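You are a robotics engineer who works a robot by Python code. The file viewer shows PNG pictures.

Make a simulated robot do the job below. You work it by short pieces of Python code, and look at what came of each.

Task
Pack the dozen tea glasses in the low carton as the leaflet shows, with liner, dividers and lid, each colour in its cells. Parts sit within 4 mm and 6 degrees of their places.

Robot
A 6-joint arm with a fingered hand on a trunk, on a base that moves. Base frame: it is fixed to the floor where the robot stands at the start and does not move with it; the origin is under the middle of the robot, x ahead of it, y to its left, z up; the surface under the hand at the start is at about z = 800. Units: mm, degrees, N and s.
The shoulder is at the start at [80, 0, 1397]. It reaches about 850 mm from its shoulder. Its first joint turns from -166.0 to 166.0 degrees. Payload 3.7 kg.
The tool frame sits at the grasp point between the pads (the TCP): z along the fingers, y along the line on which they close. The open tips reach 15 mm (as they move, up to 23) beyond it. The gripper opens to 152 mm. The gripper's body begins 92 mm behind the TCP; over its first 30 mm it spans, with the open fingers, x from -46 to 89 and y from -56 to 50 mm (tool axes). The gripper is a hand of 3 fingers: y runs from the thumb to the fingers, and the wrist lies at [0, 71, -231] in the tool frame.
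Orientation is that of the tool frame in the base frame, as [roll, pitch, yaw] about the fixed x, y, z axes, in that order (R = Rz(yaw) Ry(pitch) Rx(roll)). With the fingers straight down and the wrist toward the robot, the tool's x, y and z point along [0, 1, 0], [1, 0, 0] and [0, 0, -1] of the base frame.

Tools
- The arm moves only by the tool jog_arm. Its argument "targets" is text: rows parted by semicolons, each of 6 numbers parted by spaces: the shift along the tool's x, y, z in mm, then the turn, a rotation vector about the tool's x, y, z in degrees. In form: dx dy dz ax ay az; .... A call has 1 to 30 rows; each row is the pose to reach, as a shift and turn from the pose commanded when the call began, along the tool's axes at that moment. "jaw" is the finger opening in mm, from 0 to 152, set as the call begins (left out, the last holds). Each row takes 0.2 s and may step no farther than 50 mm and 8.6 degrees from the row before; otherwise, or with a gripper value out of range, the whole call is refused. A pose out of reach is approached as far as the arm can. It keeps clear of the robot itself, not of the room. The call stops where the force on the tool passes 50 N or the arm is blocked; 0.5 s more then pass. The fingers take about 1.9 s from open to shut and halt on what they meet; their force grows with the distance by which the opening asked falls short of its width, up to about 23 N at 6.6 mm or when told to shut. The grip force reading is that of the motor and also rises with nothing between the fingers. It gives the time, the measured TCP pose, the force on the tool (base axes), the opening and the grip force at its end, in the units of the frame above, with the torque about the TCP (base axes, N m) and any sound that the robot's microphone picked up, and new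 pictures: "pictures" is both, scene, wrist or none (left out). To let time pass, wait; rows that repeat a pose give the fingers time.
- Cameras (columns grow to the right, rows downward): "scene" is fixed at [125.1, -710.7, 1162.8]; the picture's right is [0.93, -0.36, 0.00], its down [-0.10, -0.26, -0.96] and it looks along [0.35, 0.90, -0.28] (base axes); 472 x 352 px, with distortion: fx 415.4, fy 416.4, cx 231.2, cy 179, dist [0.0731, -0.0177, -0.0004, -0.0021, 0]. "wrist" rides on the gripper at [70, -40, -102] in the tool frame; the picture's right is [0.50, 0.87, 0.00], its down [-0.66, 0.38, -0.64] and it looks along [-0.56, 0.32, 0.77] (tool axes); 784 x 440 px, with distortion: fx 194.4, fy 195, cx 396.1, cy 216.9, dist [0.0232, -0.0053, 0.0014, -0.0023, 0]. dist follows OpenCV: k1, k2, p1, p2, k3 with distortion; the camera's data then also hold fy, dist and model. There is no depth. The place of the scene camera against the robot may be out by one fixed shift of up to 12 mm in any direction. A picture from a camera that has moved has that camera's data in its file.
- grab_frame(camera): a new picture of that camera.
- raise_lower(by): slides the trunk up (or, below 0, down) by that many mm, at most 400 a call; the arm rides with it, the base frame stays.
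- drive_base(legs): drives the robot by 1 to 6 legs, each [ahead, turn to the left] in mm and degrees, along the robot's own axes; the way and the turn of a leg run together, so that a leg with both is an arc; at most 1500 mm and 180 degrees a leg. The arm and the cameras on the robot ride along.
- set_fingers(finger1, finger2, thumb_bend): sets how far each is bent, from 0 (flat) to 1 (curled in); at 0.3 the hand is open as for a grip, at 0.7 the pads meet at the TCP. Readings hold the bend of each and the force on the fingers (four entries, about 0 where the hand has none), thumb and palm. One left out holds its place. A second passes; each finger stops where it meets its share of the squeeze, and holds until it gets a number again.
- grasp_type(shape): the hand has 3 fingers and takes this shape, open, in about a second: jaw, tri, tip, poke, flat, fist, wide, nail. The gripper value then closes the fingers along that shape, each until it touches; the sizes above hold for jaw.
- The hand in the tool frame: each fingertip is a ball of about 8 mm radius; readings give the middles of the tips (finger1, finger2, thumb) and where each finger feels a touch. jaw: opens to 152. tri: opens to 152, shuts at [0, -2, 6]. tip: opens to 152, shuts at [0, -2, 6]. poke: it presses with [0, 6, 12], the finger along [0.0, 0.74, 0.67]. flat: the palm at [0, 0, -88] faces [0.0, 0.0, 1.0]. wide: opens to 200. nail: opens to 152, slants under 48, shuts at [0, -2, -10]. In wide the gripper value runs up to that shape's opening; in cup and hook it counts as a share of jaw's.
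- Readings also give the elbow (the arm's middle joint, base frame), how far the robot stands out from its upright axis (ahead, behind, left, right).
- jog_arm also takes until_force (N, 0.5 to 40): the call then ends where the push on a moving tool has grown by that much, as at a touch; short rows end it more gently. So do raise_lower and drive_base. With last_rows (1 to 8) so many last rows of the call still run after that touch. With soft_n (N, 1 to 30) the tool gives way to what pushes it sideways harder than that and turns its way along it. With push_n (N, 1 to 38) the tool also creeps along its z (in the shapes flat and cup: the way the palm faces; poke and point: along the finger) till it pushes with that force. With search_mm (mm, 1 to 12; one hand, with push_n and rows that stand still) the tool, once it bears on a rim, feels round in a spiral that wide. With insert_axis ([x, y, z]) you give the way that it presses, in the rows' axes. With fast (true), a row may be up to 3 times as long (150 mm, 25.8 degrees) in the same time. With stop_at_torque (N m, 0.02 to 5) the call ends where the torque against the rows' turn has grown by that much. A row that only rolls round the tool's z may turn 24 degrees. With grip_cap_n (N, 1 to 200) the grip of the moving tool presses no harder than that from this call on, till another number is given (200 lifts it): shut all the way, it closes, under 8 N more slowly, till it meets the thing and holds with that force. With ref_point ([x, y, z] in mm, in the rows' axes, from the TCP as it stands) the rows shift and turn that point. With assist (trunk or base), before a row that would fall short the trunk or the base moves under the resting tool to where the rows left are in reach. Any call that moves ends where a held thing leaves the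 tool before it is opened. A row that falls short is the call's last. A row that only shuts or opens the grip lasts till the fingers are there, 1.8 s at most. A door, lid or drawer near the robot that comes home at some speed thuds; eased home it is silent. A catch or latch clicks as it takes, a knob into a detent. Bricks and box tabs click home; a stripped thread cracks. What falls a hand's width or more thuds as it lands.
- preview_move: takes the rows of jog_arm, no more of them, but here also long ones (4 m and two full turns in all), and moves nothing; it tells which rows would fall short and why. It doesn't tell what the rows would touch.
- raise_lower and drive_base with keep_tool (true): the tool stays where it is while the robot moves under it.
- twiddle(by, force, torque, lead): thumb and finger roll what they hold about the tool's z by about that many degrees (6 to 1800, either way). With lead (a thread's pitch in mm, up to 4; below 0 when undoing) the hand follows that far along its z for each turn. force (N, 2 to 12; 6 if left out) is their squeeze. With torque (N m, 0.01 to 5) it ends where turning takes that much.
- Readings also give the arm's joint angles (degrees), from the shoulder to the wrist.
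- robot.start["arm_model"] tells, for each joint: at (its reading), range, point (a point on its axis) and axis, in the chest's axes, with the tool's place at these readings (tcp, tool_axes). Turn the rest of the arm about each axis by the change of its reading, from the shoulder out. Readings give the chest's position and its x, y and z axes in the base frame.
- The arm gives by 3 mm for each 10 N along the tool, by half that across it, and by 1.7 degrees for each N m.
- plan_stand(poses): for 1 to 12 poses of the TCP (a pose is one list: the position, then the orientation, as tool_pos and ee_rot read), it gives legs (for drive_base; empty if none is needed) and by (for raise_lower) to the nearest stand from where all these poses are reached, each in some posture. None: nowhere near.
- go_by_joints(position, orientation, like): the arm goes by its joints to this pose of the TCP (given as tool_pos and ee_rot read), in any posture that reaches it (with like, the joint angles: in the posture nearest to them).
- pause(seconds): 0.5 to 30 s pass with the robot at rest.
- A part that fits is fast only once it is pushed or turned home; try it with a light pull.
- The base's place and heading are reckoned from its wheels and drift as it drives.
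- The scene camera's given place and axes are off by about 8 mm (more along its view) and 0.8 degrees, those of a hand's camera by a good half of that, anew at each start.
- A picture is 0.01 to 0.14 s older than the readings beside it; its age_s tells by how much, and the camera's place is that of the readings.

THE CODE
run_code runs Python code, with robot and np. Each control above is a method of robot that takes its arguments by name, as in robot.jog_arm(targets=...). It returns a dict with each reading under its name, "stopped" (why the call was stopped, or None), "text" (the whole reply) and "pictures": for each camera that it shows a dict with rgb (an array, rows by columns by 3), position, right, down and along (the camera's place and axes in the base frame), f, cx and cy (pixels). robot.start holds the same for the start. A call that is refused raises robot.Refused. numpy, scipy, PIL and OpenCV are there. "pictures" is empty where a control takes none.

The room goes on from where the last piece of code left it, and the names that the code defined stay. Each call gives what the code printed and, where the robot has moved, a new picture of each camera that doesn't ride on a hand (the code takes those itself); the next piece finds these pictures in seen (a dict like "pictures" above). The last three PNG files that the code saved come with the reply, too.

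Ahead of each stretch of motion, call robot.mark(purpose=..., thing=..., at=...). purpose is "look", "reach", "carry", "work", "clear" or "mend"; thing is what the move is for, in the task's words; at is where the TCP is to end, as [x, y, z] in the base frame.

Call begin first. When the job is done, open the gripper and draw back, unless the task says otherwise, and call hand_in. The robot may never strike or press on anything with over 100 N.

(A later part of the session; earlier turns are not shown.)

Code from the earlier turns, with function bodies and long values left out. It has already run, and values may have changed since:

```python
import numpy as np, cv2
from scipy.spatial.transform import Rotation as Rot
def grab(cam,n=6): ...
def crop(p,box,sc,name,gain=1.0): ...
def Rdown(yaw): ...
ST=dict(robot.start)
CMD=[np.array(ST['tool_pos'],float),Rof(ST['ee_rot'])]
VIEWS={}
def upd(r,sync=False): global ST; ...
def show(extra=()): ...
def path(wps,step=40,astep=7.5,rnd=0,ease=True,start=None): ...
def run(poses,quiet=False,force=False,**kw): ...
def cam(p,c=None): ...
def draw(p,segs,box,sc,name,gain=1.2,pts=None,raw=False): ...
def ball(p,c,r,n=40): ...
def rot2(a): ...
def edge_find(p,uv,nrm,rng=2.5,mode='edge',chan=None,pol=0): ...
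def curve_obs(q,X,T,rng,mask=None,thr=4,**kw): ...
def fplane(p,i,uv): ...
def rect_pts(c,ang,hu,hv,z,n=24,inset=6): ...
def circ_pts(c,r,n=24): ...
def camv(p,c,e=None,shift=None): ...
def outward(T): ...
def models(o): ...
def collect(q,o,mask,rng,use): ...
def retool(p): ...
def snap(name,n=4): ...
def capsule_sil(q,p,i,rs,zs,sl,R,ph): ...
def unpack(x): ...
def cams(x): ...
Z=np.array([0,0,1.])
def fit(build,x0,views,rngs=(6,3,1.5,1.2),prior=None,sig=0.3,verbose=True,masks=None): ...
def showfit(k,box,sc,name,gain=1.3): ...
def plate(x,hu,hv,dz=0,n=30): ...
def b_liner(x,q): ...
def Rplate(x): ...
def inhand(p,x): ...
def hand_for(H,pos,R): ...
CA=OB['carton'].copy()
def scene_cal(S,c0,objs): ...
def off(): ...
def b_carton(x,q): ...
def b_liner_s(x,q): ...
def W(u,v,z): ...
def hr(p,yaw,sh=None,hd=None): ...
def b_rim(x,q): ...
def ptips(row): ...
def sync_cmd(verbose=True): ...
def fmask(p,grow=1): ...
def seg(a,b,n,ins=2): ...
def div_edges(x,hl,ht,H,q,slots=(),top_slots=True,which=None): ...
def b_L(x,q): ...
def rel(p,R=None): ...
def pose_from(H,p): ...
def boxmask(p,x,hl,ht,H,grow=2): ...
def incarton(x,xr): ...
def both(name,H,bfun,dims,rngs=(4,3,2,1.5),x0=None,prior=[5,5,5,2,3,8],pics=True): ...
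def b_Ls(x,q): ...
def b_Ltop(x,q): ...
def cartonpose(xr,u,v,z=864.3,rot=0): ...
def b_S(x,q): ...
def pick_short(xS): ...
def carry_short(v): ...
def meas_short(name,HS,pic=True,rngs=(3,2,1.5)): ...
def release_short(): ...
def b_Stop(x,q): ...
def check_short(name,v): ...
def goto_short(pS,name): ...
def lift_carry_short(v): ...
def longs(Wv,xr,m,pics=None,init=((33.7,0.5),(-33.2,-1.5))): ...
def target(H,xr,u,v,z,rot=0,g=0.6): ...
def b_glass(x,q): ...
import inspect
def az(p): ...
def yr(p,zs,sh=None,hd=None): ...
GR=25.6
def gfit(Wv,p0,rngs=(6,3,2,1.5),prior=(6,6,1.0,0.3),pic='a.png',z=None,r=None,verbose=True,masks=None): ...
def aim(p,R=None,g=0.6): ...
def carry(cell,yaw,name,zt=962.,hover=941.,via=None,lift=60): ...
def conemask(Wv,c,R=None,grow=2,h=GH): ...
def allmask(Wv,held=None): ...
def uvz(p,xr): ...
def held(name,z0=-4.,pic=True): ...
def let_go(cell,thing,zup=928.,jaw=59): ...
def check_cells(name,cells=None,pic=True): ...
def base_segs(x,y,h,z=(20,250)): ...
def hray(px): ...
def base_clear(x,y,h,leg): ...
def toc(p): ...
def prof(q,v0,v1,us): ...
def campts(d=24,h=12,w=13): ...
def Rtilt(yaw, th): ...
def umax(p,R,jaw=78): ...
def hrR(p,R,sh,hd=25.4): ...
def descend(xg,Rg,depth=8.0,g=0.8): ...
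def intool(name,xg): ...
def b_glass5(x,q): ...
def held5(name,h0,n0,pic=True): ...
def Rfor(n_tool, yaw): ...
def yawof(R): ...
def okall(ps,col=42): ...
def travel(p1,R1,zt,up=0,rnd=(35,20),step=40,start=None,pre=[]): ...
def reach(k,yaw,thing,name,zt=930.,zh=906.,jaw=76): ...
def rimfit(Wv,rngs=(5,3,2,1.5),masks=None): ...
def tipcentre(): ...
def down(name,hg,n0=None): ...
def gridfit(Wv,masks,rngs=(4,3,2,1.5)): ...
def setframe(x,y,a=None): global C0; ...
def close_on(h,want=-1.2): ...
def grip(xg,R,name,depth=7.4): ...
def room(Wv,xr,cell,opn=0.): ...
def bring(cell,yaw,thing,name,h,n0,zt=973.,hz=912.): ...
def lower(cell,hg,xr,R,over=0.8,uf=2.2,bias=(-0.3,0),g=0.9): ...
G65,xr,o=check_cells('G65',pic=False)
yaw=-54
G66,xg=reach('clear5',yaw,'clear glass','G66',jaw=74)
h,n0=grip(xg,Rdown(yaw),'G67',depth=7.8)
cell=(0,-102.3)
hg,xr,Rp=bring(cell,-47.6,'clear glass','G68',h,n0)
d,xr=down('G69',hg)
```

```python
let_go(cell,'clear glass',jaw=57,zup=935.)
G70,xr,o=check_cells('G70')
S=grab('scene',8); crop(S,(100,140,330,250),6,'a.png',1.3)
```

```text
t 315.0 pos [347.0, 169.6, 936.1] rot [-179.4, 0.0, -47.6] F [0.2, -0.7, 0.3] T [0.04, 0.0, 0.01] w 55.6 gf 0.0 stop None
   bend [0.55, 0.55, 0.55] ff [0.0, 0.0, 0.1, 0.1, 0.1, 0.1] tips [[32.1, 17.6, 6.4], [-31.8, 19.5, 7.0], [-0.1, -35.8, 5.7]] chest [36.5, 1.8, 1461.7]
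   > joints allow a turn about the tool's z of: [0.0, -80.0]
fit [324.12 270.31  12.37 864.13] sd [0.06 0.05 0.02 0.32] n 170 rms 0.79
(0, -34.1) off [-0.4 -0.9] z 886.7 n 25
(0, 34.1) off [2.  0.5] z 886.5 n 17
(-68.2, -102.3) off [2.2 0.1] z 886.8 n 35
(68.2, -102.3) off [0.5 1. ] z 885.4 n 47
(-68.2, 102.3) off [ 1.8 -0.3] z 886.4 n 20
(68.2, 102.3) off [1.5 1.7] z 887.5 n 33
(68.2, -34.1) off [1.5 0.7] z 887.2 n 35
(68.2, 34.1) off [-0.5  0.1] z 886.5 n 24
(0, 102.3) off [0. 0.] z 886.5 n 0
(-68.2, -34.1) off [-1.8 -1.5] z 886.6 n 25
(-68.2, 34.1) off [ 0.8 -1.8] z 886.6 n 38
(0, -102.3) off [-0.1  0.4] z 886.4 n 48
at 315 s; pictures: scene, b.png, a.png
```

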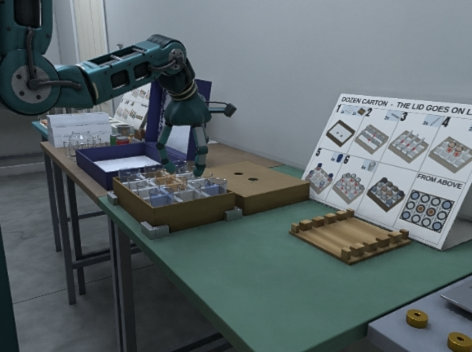

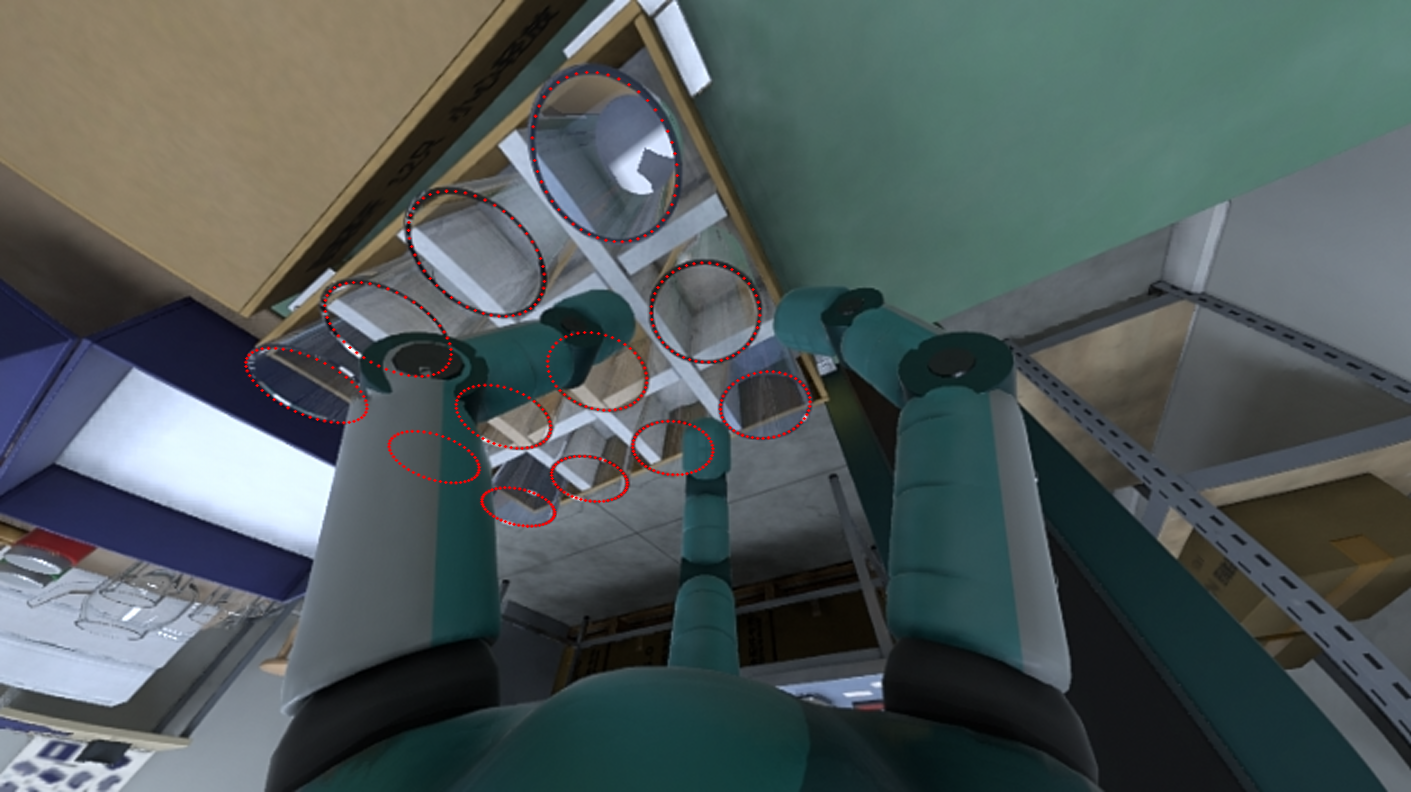

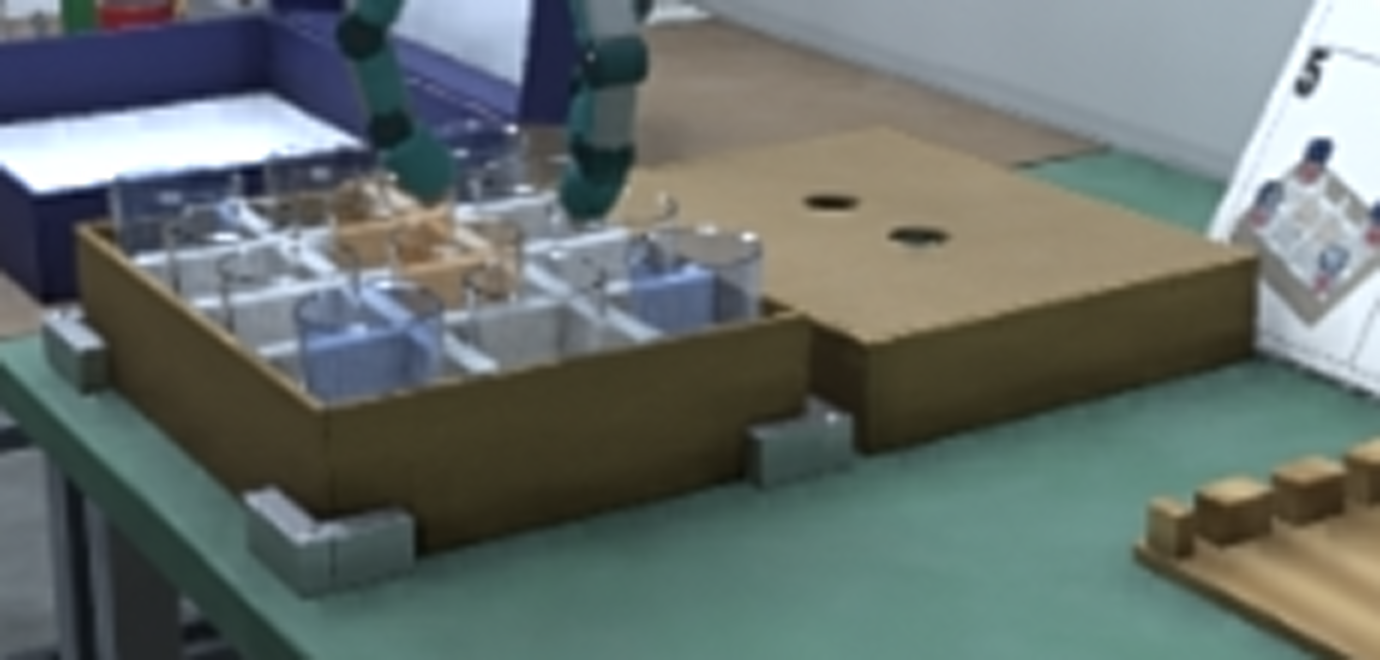

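```python
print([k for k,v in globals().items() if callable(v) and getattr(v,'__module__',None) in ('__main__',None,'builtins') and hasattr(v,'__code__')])
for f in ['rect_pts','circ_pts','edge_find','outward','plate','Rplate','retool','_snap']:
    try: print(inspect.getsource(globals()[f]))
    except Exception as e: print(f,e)
for k in ('w6','w7','w8','w9','w12','w13'): print(k,VIEWS[k]['tp'],VIEWS[k].get('tips'))
crop(VIEWS['w7'],(250,100,550,300),4,'a.png',1.0); crop(VIEWS['w9'],(250,100,550,300),4,'b.png',1.0)
crop(VIEWS['G44'],(450,0,784,200),4,'c.png',1.4)
```

```text
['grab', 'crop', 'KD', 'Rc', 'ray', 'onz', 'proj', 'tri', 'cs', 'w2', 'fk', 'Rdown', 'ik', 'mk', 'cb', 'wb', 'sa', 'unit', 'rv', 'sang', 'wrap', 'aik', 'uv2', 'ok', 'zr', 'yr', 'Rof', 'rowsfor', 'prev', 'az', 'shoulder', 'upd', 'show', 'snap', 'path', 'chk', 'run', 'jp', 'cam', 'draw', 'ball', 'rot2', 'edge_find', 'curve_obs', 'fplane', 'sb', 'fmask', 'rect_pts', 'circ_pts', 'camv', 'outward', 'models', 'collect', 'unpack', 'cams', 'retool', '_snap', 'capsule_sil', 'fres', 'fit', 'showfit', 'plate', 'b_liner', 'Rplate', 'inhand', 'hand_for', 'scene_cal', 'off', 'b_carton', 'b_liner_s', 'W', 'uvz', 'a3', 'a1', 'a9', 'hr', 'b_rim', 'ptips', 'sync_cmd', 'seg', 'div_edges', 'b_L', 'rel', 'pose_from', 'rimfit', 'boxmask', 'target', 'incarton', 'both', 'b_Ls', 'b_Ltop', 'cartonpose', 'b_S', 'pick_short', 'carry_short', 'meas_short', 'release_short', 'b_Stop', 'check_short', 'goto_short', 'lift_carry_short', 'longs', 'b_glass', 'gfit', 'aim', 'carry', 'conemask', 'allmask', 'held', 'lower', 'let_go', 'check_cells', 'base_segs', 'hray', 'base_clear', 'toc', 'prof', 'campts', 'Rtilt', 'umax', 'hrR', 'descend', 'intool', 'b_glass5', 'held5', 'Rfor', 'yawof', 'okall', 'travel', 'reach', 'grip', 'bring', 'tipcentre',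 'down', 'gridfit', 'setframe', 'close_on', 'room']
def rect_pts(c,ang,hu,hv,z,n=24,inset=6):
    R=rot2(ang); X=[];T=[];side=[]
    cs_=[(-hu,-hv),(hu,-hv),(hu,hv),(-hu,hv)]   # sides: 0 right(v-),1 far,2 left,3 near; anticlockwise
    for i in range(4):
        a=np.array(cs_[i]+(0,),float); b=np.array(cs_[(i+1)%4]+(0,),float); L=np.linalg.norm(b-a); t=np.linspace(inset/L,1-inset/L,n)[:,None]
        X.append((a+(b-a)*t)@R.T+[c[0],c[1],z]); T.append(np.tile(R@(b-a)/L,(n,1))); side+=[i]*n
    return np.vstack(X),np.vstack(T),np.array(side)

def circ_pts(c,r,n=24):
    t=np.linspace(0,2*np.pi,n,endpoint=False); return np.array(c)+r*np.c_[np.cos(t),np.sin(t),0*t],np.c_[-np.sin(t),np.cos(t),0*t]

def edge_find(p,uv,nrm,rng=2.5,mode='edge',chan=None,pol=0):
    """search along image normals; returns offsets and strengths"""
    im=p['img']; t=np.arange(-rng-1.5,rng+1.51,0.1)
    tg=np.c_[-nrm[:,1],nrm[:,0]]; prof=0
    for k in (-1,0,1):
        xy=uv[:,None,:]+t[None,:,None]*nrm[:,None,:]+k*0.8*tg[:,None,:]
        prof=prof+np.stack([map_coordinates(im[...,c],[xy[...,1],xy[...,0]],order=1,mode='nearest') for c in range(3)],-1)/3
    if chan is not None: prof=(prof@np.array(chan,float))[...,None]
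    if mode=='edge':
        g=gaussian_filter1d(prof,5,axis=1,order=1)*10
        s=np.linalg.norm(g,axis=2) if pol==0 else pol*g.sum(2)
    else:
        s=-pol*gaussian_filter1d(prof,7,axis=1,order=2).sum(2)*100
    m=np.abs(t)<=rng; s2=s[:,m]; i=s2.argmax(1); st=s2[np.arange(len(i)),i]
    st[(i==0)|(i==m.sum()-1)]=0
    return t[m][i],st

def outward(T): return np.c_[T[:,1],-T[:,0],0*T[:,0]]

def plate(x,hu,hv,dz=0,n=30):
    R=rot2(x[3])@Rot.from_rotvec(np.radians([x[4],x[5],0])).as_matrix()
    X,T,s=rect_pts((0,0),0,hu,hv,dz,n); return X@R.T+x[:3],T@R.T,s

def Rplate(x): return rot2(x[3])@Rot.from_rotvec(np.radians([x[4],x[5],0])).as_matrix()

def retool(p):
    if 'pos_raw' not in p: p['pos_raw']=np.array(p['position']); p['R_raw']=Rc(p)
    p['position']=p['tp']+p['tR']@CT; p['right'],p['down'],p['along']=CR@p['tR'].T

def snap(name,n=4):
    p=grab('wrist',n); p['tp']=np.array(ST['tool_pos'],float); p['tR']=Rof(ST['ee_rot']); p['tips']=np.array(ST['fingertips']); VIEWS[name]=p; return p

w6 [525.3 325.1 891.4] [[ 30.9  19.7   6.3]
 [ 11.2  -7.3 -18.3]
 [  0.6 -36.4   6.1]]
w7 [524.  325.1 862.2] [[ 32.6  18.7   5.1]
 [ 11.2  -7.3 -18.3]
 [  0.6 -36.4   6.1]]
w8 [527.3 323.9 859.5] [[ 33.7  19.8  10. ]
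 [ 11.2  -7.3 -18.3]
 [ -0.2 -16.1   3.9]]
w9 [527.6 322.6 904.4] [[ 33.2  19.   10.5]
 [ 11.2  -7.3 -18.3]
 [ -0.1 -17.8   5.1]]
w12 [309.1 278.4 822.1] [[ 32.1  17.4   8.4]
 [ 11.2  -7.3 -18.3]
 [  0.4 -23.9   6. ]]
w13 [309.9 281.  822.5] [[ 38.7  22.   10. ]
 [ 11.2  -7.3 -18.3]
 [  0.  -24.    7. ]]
at 315 s; pictures: a.png, b.png, c.png
```

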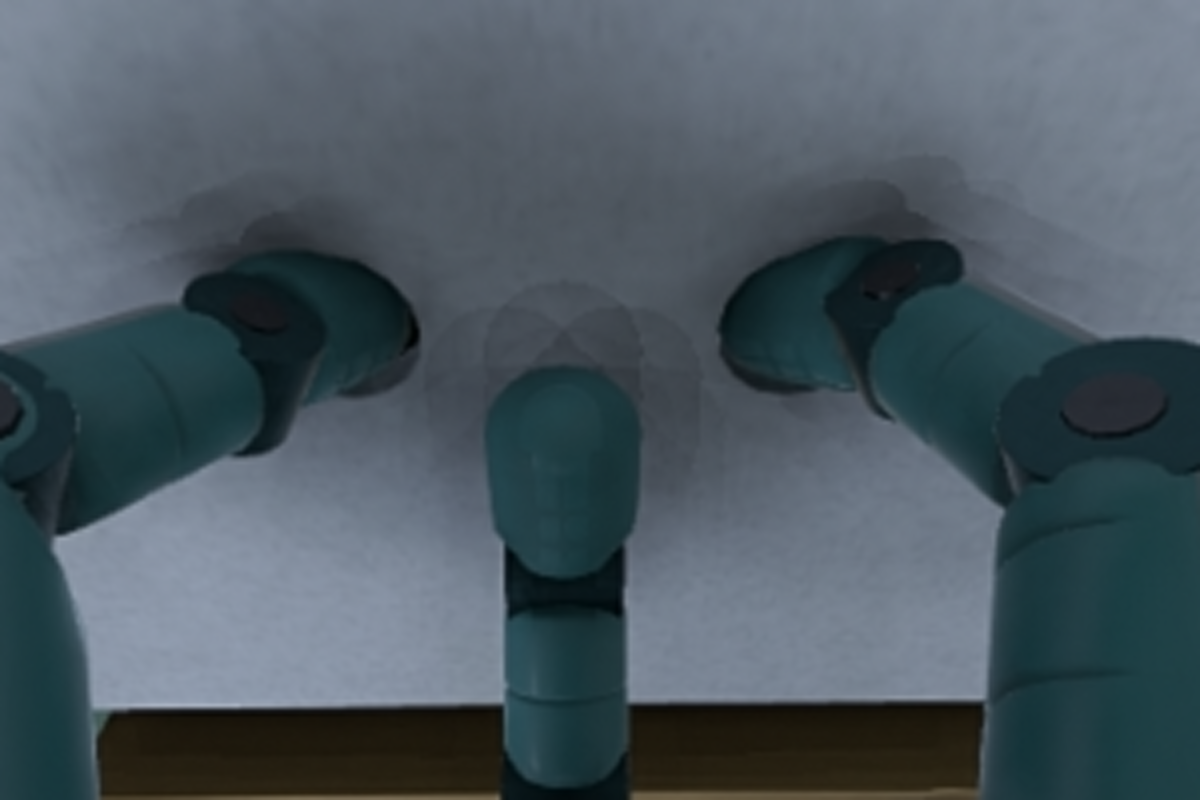

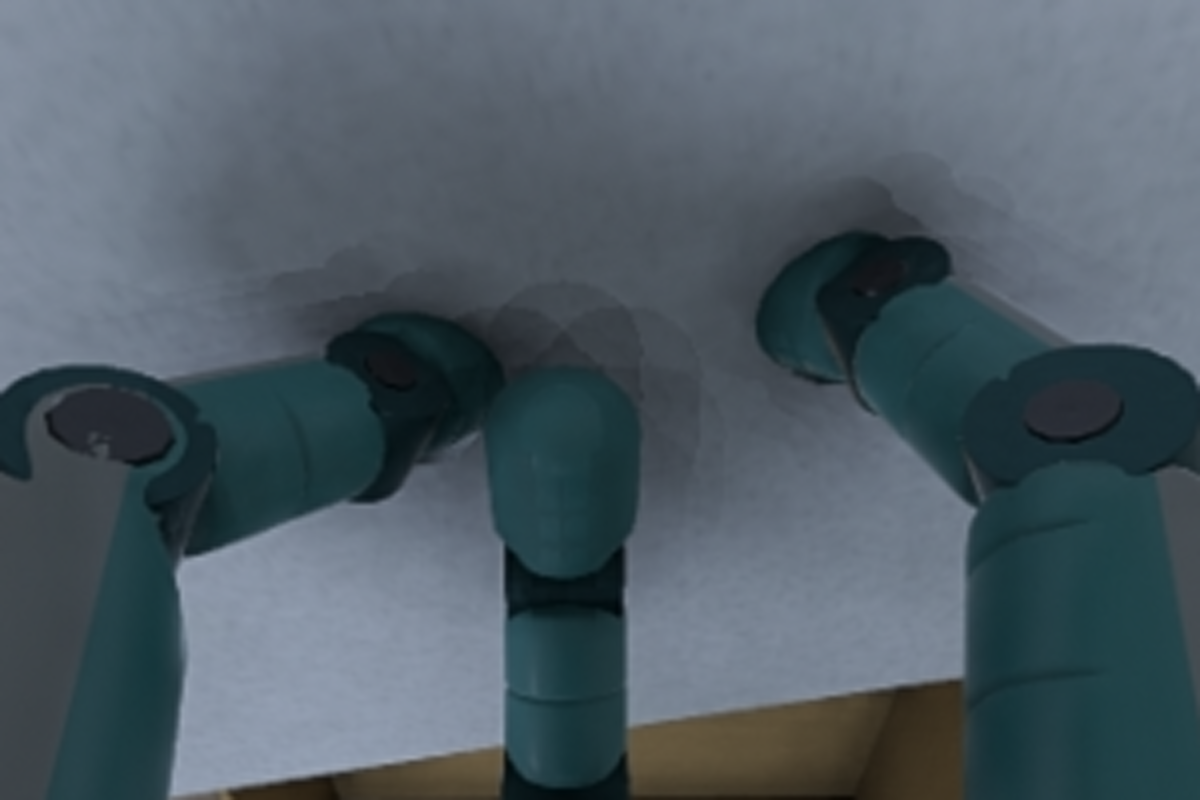

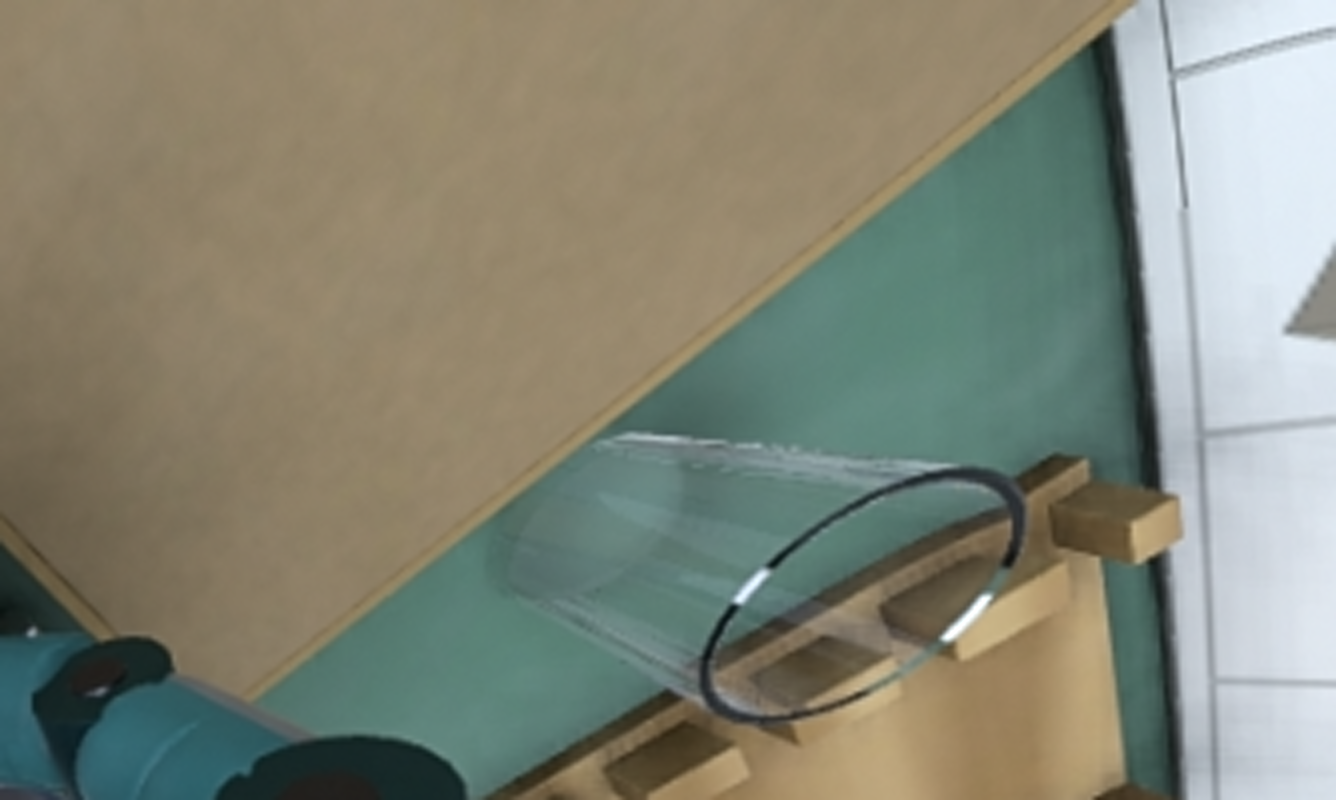

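```python
def lid_model(L,q):
    # L: x,y,z,ang,tx,ty,hu,hv,hs,hr
    X,T,s=plate(L[:6],L[6],L[7],n=50); R=Rplate(L[:6]); out=[(X,T,dict(chan=[1,0,-0.2],pol=-1,thr=3),None)]
    for sg in (-1,1):
        Xh,Th=circ_pts([0,sg*L[8],0],L[9],28); Xh=Xh@R.T+L[:3]; Th=Th@R.T
        near=((np.array(q['position'])-Xh)*outward(Th)).sum(1)>0.15*np.linalg.norm((np.array(q['position'])-Xh)[:,:2],axis=1)
        out.append((Xh,Th,dict(chan=[1,0,0],pol=1,thr=4),near))
    return out
L0=np.r_[W(228.5,-9,848.2),12.3,0,0,104.7,140.8,34.05,11.5]
res={}
for k in ('G7','G41','G56','G44','G50','G42','G70','G8','G32'):
    Wv=VIEWS[k]; m=fmask(Wv)
    if k in('G41','G42'): m=m|conemask(Wv,Wv['tp']+4*Z)
    print(k); res[k]=fit(lambda x,q:lid_model(np.r_[x[0],x[1],848.2,x[2],0,0,L0[6:]],q),L0[[0,1,3]],[Wv],rngs=(10,7,4,2.5,1.5),prior=[10,10,3],masks=[m]); print('   ',toc(res[k]))
    if k in('G41',): showfit(0,(100,0,784,400),2,'a.png')
    if k in('G56',): showfit(0,(0,0,450,320),3,'b.png')
    if k in('G7',): showfit(0,(100,0,700,260),2.4,'c.png')
```

```text
G7
fit [543.63 321.55  14.25] sd [0.06 0.06 0.05] n 92 rms 1.06
    [225.7   2.5]
G41
fit [546.16 321.    14.32] sd [0.07 0.06 0.05] n 96 rms 0.74
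    [228.1   1.4]
G56
fit [544.02 322.34  14.23] sd [0.03 0.04 0.03] n 114 rms 1.31
    [226.3   3.2]
G44
fit [541.34 321.54  14.16] sd [0.04 0.05 0.04] n 71 rms 0.32
    [223.5   3. ]
G50
fit [541.81 323.63  15.45] sd [0.06 0.11 0.05] n 61 rms 1.6
    [224.4   4.9]
G42
fit [541.49 321.71  14.22] sd [0.04 0.05 0.03] n 88 rms 0.71
    [223.6   3.1]
G70
fit [542.56 322.64  14.22] sd [0.04 0.1  0.02] n 68 rms 0.3
    [224.9   3.8]
G8
fit [547.01 321.37  14.12] sd [0.09 0.07 0.05] n 142 rms 0.98
    [229.    1.6]
G32
fit [544.03 322.41  14.08] sd [0.07 0.08 0.04] n 138 rms 1.13
    [226.3   3.3]
at 315 s; pictures: c.png, a.png, b.png
```

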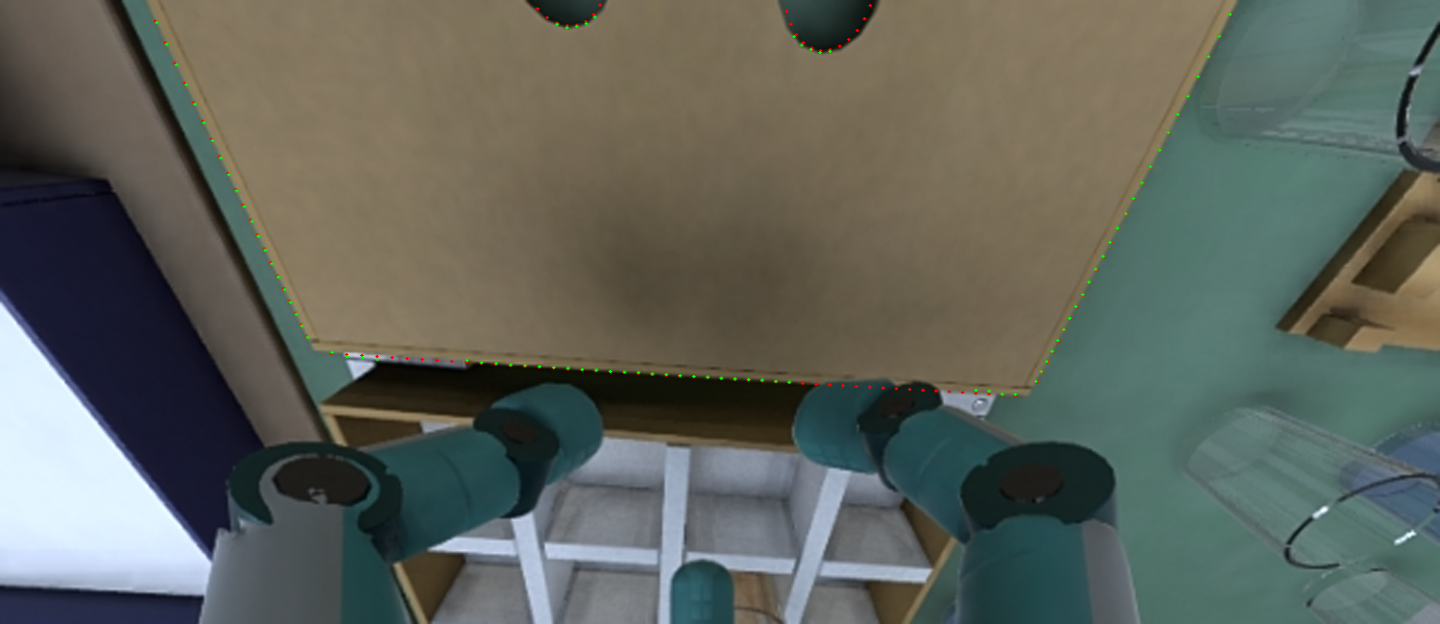

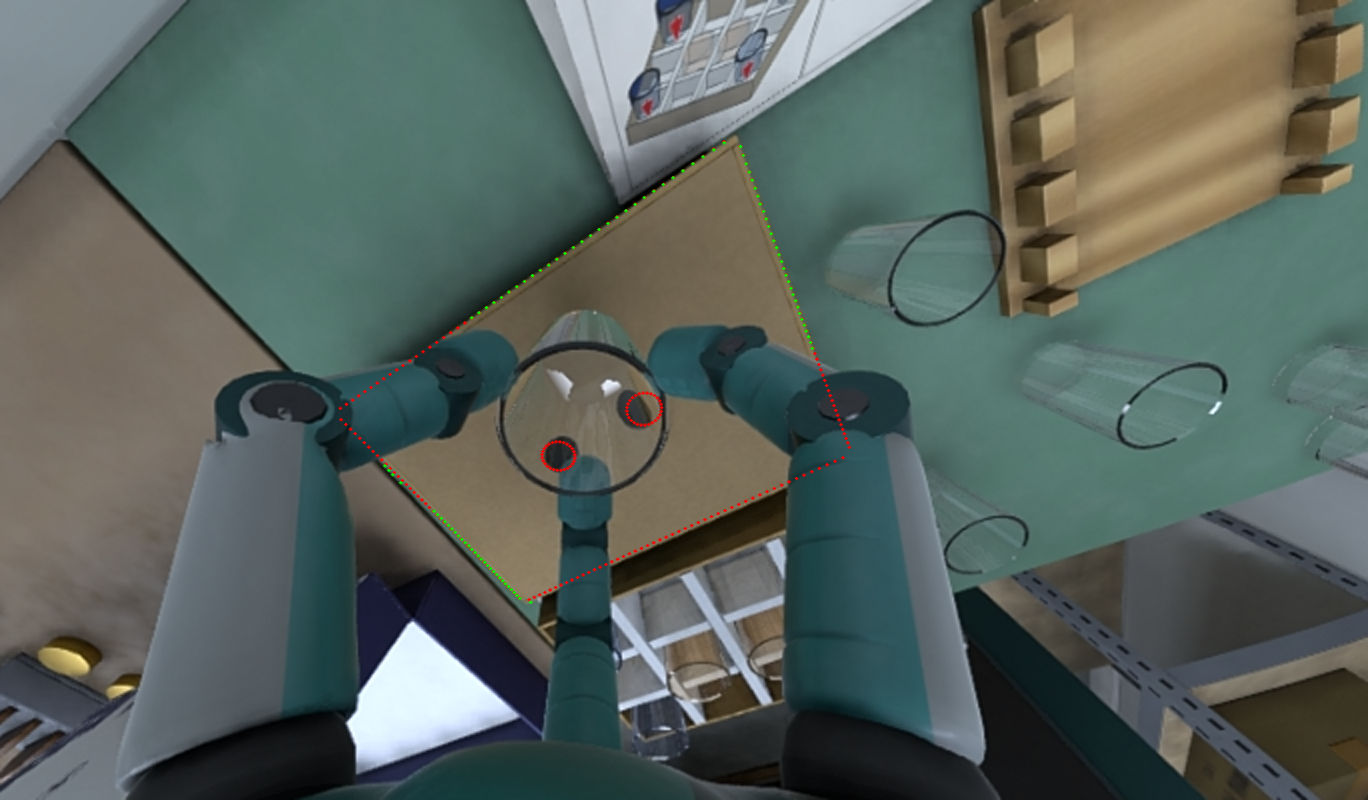

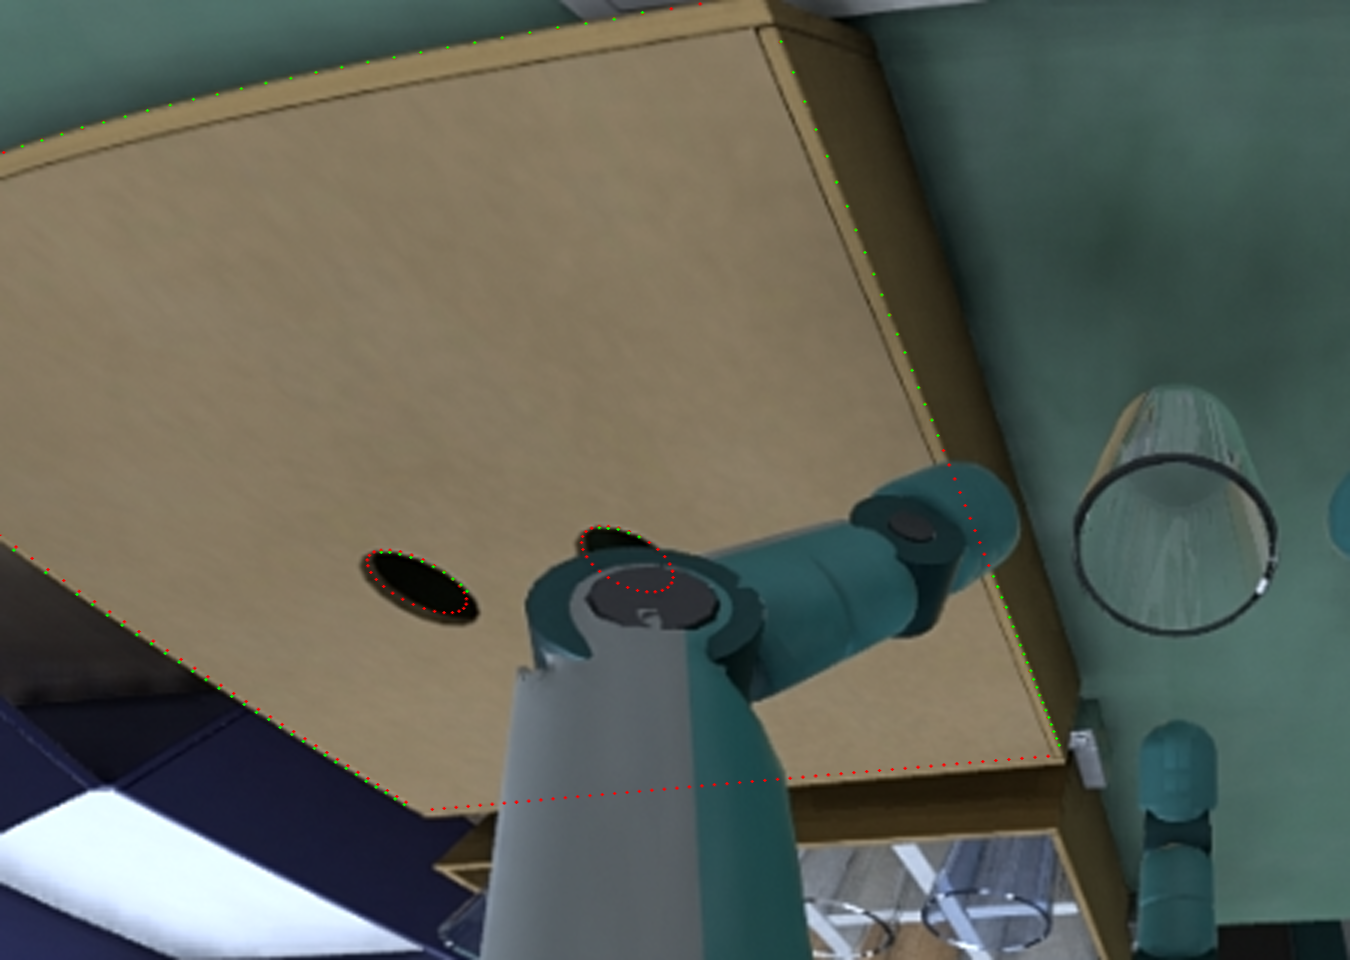

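```python
ks=['G7','G41','G56','G44','G47','G50','G42','G70','G8','G32','G37','G36','G25','G31','G55','G15','G13','G12']
hold={'G41','G42','G47','G13','G12'}
Vs=[]; Ms=[]
for i,k in enumerate(ks):
    Wv=dict(VIEWS[k]); Wv['idx']=i; m=allmask(Wv)
    if k in hold: m=m|conemask(Wv,Wv['tp']+3*Z,grow=4)
    Vs.append(Wv); Ms.append(m)
def b_all(x,q):
    d=x[12+6*q['idx']:18+6*q['idx']]; Rr=Rot.from_rotvec(np.radians(d[3:])).as_matrix(); o=np.array(q['position'])
    L=np.r_[x[0],x[1],x[2],x[3],0,0,x[4:8]]
    out=lid_model(L,q)+b_rim(np.r_[CA[0],CA[1],x[8],x[9],x[10],864.,3.55][[0,1,2,5,3,4,6]],q)
    return [((X-o)@Rr.T+o+d[:3],T,kw,s) for X,T,kw,s in out]
x0=np.r_[544.,322.3,848.2,14.2,106.2,140.6,34.05,12.3,12.3,99.0,133.2,0,np.zeros(6*len(ks))]
pr=np.r_[5,5,3,1,3,3,1,2,.5,.02,.02,1,np.tile([1.5,1.5,1.2,.15,.15,.15],len(ks))]
import time; t0=time.time()
xb=fit(b_all,x0,Vs,rngs=(4,2),prior=pr,masks=Ms,verbose=False); print(time.time()-t0)
print(np.round(xb[:12],2),toc(xb[:2])); print(np.round(xb[12:].reshape(-1,6),2))
showfit(2,(0,0,450,320),3,'a.png'); showfit(4,(350,0,784,260),3,'b.png'); showfit(9,(250,130,620,350),3.5,'c.png')
```

```text
128.92825841903687
[543.8  321.66 849.23  14.19 106.37 140.46  34.13  13.57  12.29  99.01 133.19   0.  ] [225.9   2.6]
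[[ 1.12  0.32 -0.78  0.01 -0.14 -0.03]
 [-1.32 -0.61  1.33  0.04 -0.49  0.13]
 [-1.53 -0.99  0.56  0.05 -0.07  0.02]
 [-1.12  0.1  -0.85  0.03 -0.11  0.02]
 [-0.78 -1.17 -1.22  0.   -0.08  0.14]
 [-1.61  0.15 -0.42  0.09 -0.07  0.09]
 [-0.45  0.94 -0.25 -0.07  0.05  0.01]
 [ 0.44 -0.92  0.31  0.04 -0.05  0.06]
 [ 2.64  0.32  0.2  -0.06  0.06 -0.01]
 [-0.48 -0.15 -0.24 -0.02  0.03 -0.08]
 [ 0.76 -0.31  0.19  0.06  0.07 -0.07]
 [ 1.32  0.3  -0.86  0.06 -0.06  0.02]
 [ 0.74 -0.03 -0.26  0.05  0.03 -0.09]
 [ 0.81  0.04 -1.43 -0.06 -0.09  0.14]
 [-0.27 -0.79 -0.23 -0.07 -0.01  0.11]
 [-0.15  0.09  0.82  0.11 -0.2  -0.03]
 [ 0.58 -0.43 -0.03 -0.04 -0.16 -0.09]
 [ 1.6   0.04 -1.39  0.08  0.03 -0.06]]
at 315 s; pictures: a.png, b.png, c.png
```

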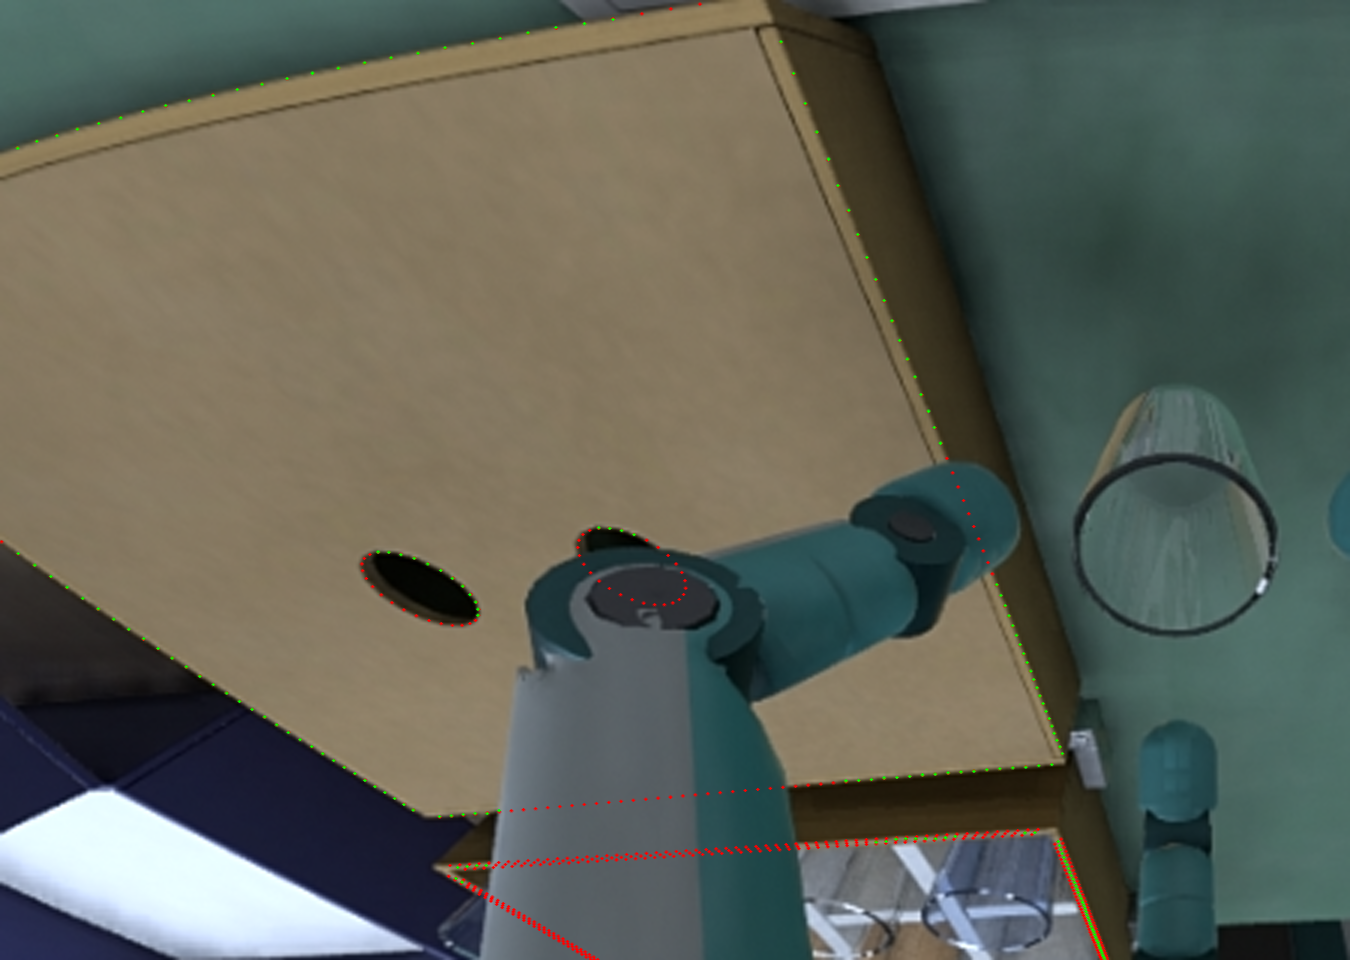

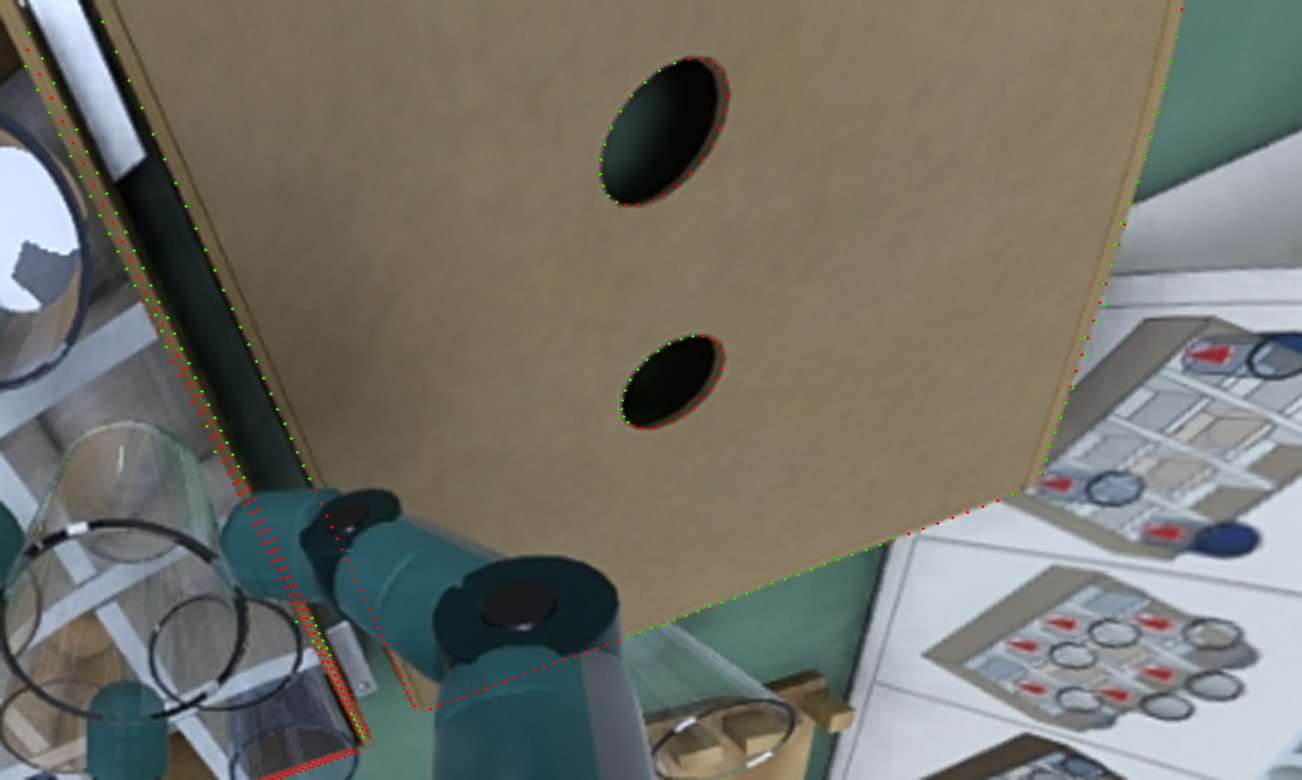

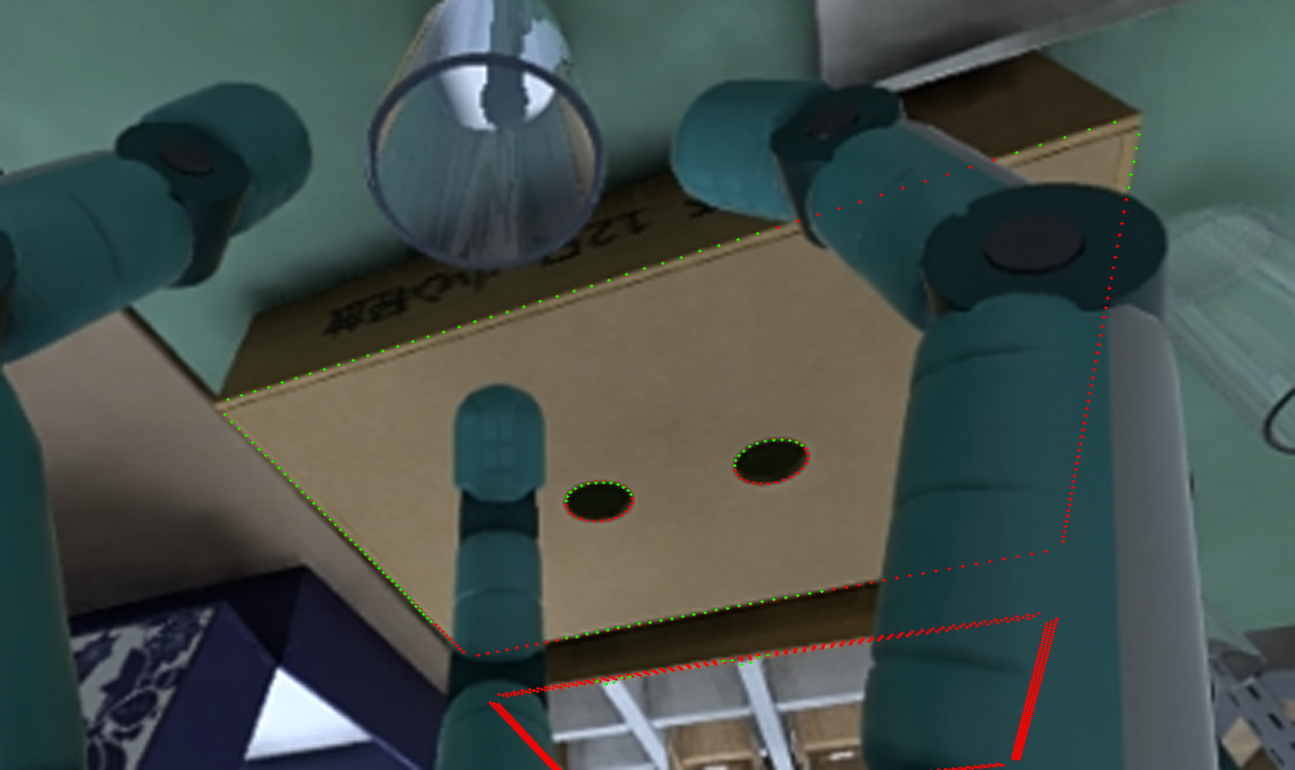

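```python
LD=np.array([106.37,140.46,34.13,13.57]); LH=48.2
Lp=np.array([543.8,321.66,849.2,14.19,0,0]); CA[2]=12.29
def lidgrip(Lp,dz,off=17.0):
    R=rot2(Lp[3]); return Lp[:3]-off*R[:,0]+dz*Z, Rdown(Lp[3]-30)
pg,Rg=lidgrip(Lp,1.5); ph,_=lidgrip(Lp,26.)
print(okall([(pg,Rg),(pg-3*Z,Rg)]))
robot.mark(purpose='reach',thing='lid',at=list(map(float,pg)))
r=robot.set_fingers(finger2=0.85); upd(r); show()
ps=path([(np.r_[(CMD[0]*0.35+ph*0.65)[:2],928],Rdown(-26)),(ph+22*Z,Rg),(ph,Rg)],step=38,rnd=[50,16]); print(len(ps),okall(ps))
run(ps)
def lidfit(Wv,x0,free=(0,1,2,3),rngs=(4,2.5,1.5),prior=(4,4,2,1.5,3,3),extra=None,verbose=True):
    free=list(free); x0=np.array(x0,float)
    def full(x): y=x0.copy(); y[free]=x; return y
    m=fmask(Wv)|(False if extra is None else extra)
    return full(fit(lambda x,q:lid_model(np.r_[full(x),LD],q),x0[free],[Wv],rngs=rngs,prior=np.array(prior)[free],masks=[m],verbose=verbose))
L1v=snap('L1',6); Lp1=lidfit(L1v,Lp); showfit(0,(0,0,784,440),1.9,'a.png'); showfit(0,(260,120,540,300),4,'b.png')
```

```text
(True, {'reach': 13.9, 'q6': 65.9, 'q7': 57.4, 'col': 333.3, 'q4': 36.3, 'rho': 452.7})
t 316.3 pos [347.2, 169.8, 935.7] rot [-179.5, 0.1, -47.6] F [-0.3, 0.3, 0.4] T [-0.03, 0.02, -0.05] w 48.1 gf 0.1 stop None
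   bend [0.55, 0.67, 0.55] ff [0.1, 0.0, 0.0, 0.0, 0.0, 0.0] tips [[32.1, 17.6, 6.4], [-15.7, 8.9, 1.8], [-0.1, -35.8, 5.7]] chest [36.6, 1.8, 1461.7]
   > mean force: [0.52, 0.06, 0.11]
9 (True, {'reach': 31.3, 'q6': 43.9, 'q7': 11.8, 'col': 81.3, 'q4': 27.5, 'rho': 221.7})
t 318.6 pos [528.6, 316.3, 876.4] rot [180.0, 0.2, -15.8] F [-0.2, 0.6, -0.1] T [0.01, -0.01, 0.03] w 48.0 gf 0.1 stop None
   bend [0.55, 0.84, 0.55] ff [0.0, 0.0, 0.1, 0.0, 0.0, 0.0] tips [[32.1, 17.6, 6.4], [12.5, -6.4, -16.8], [-0.1, -35.8, 5.7]] chest [36.4, 1.6, 1461.7]
   > joints allow a turn about the tool's z of: [30.0, -30.0]
fit [543.7  320.93 848.9   14.31] sd [0.05 0.04 0.03 0.04] n 108 rms 0.51
at 319 s; pictures: scene, a.png, b.png
```

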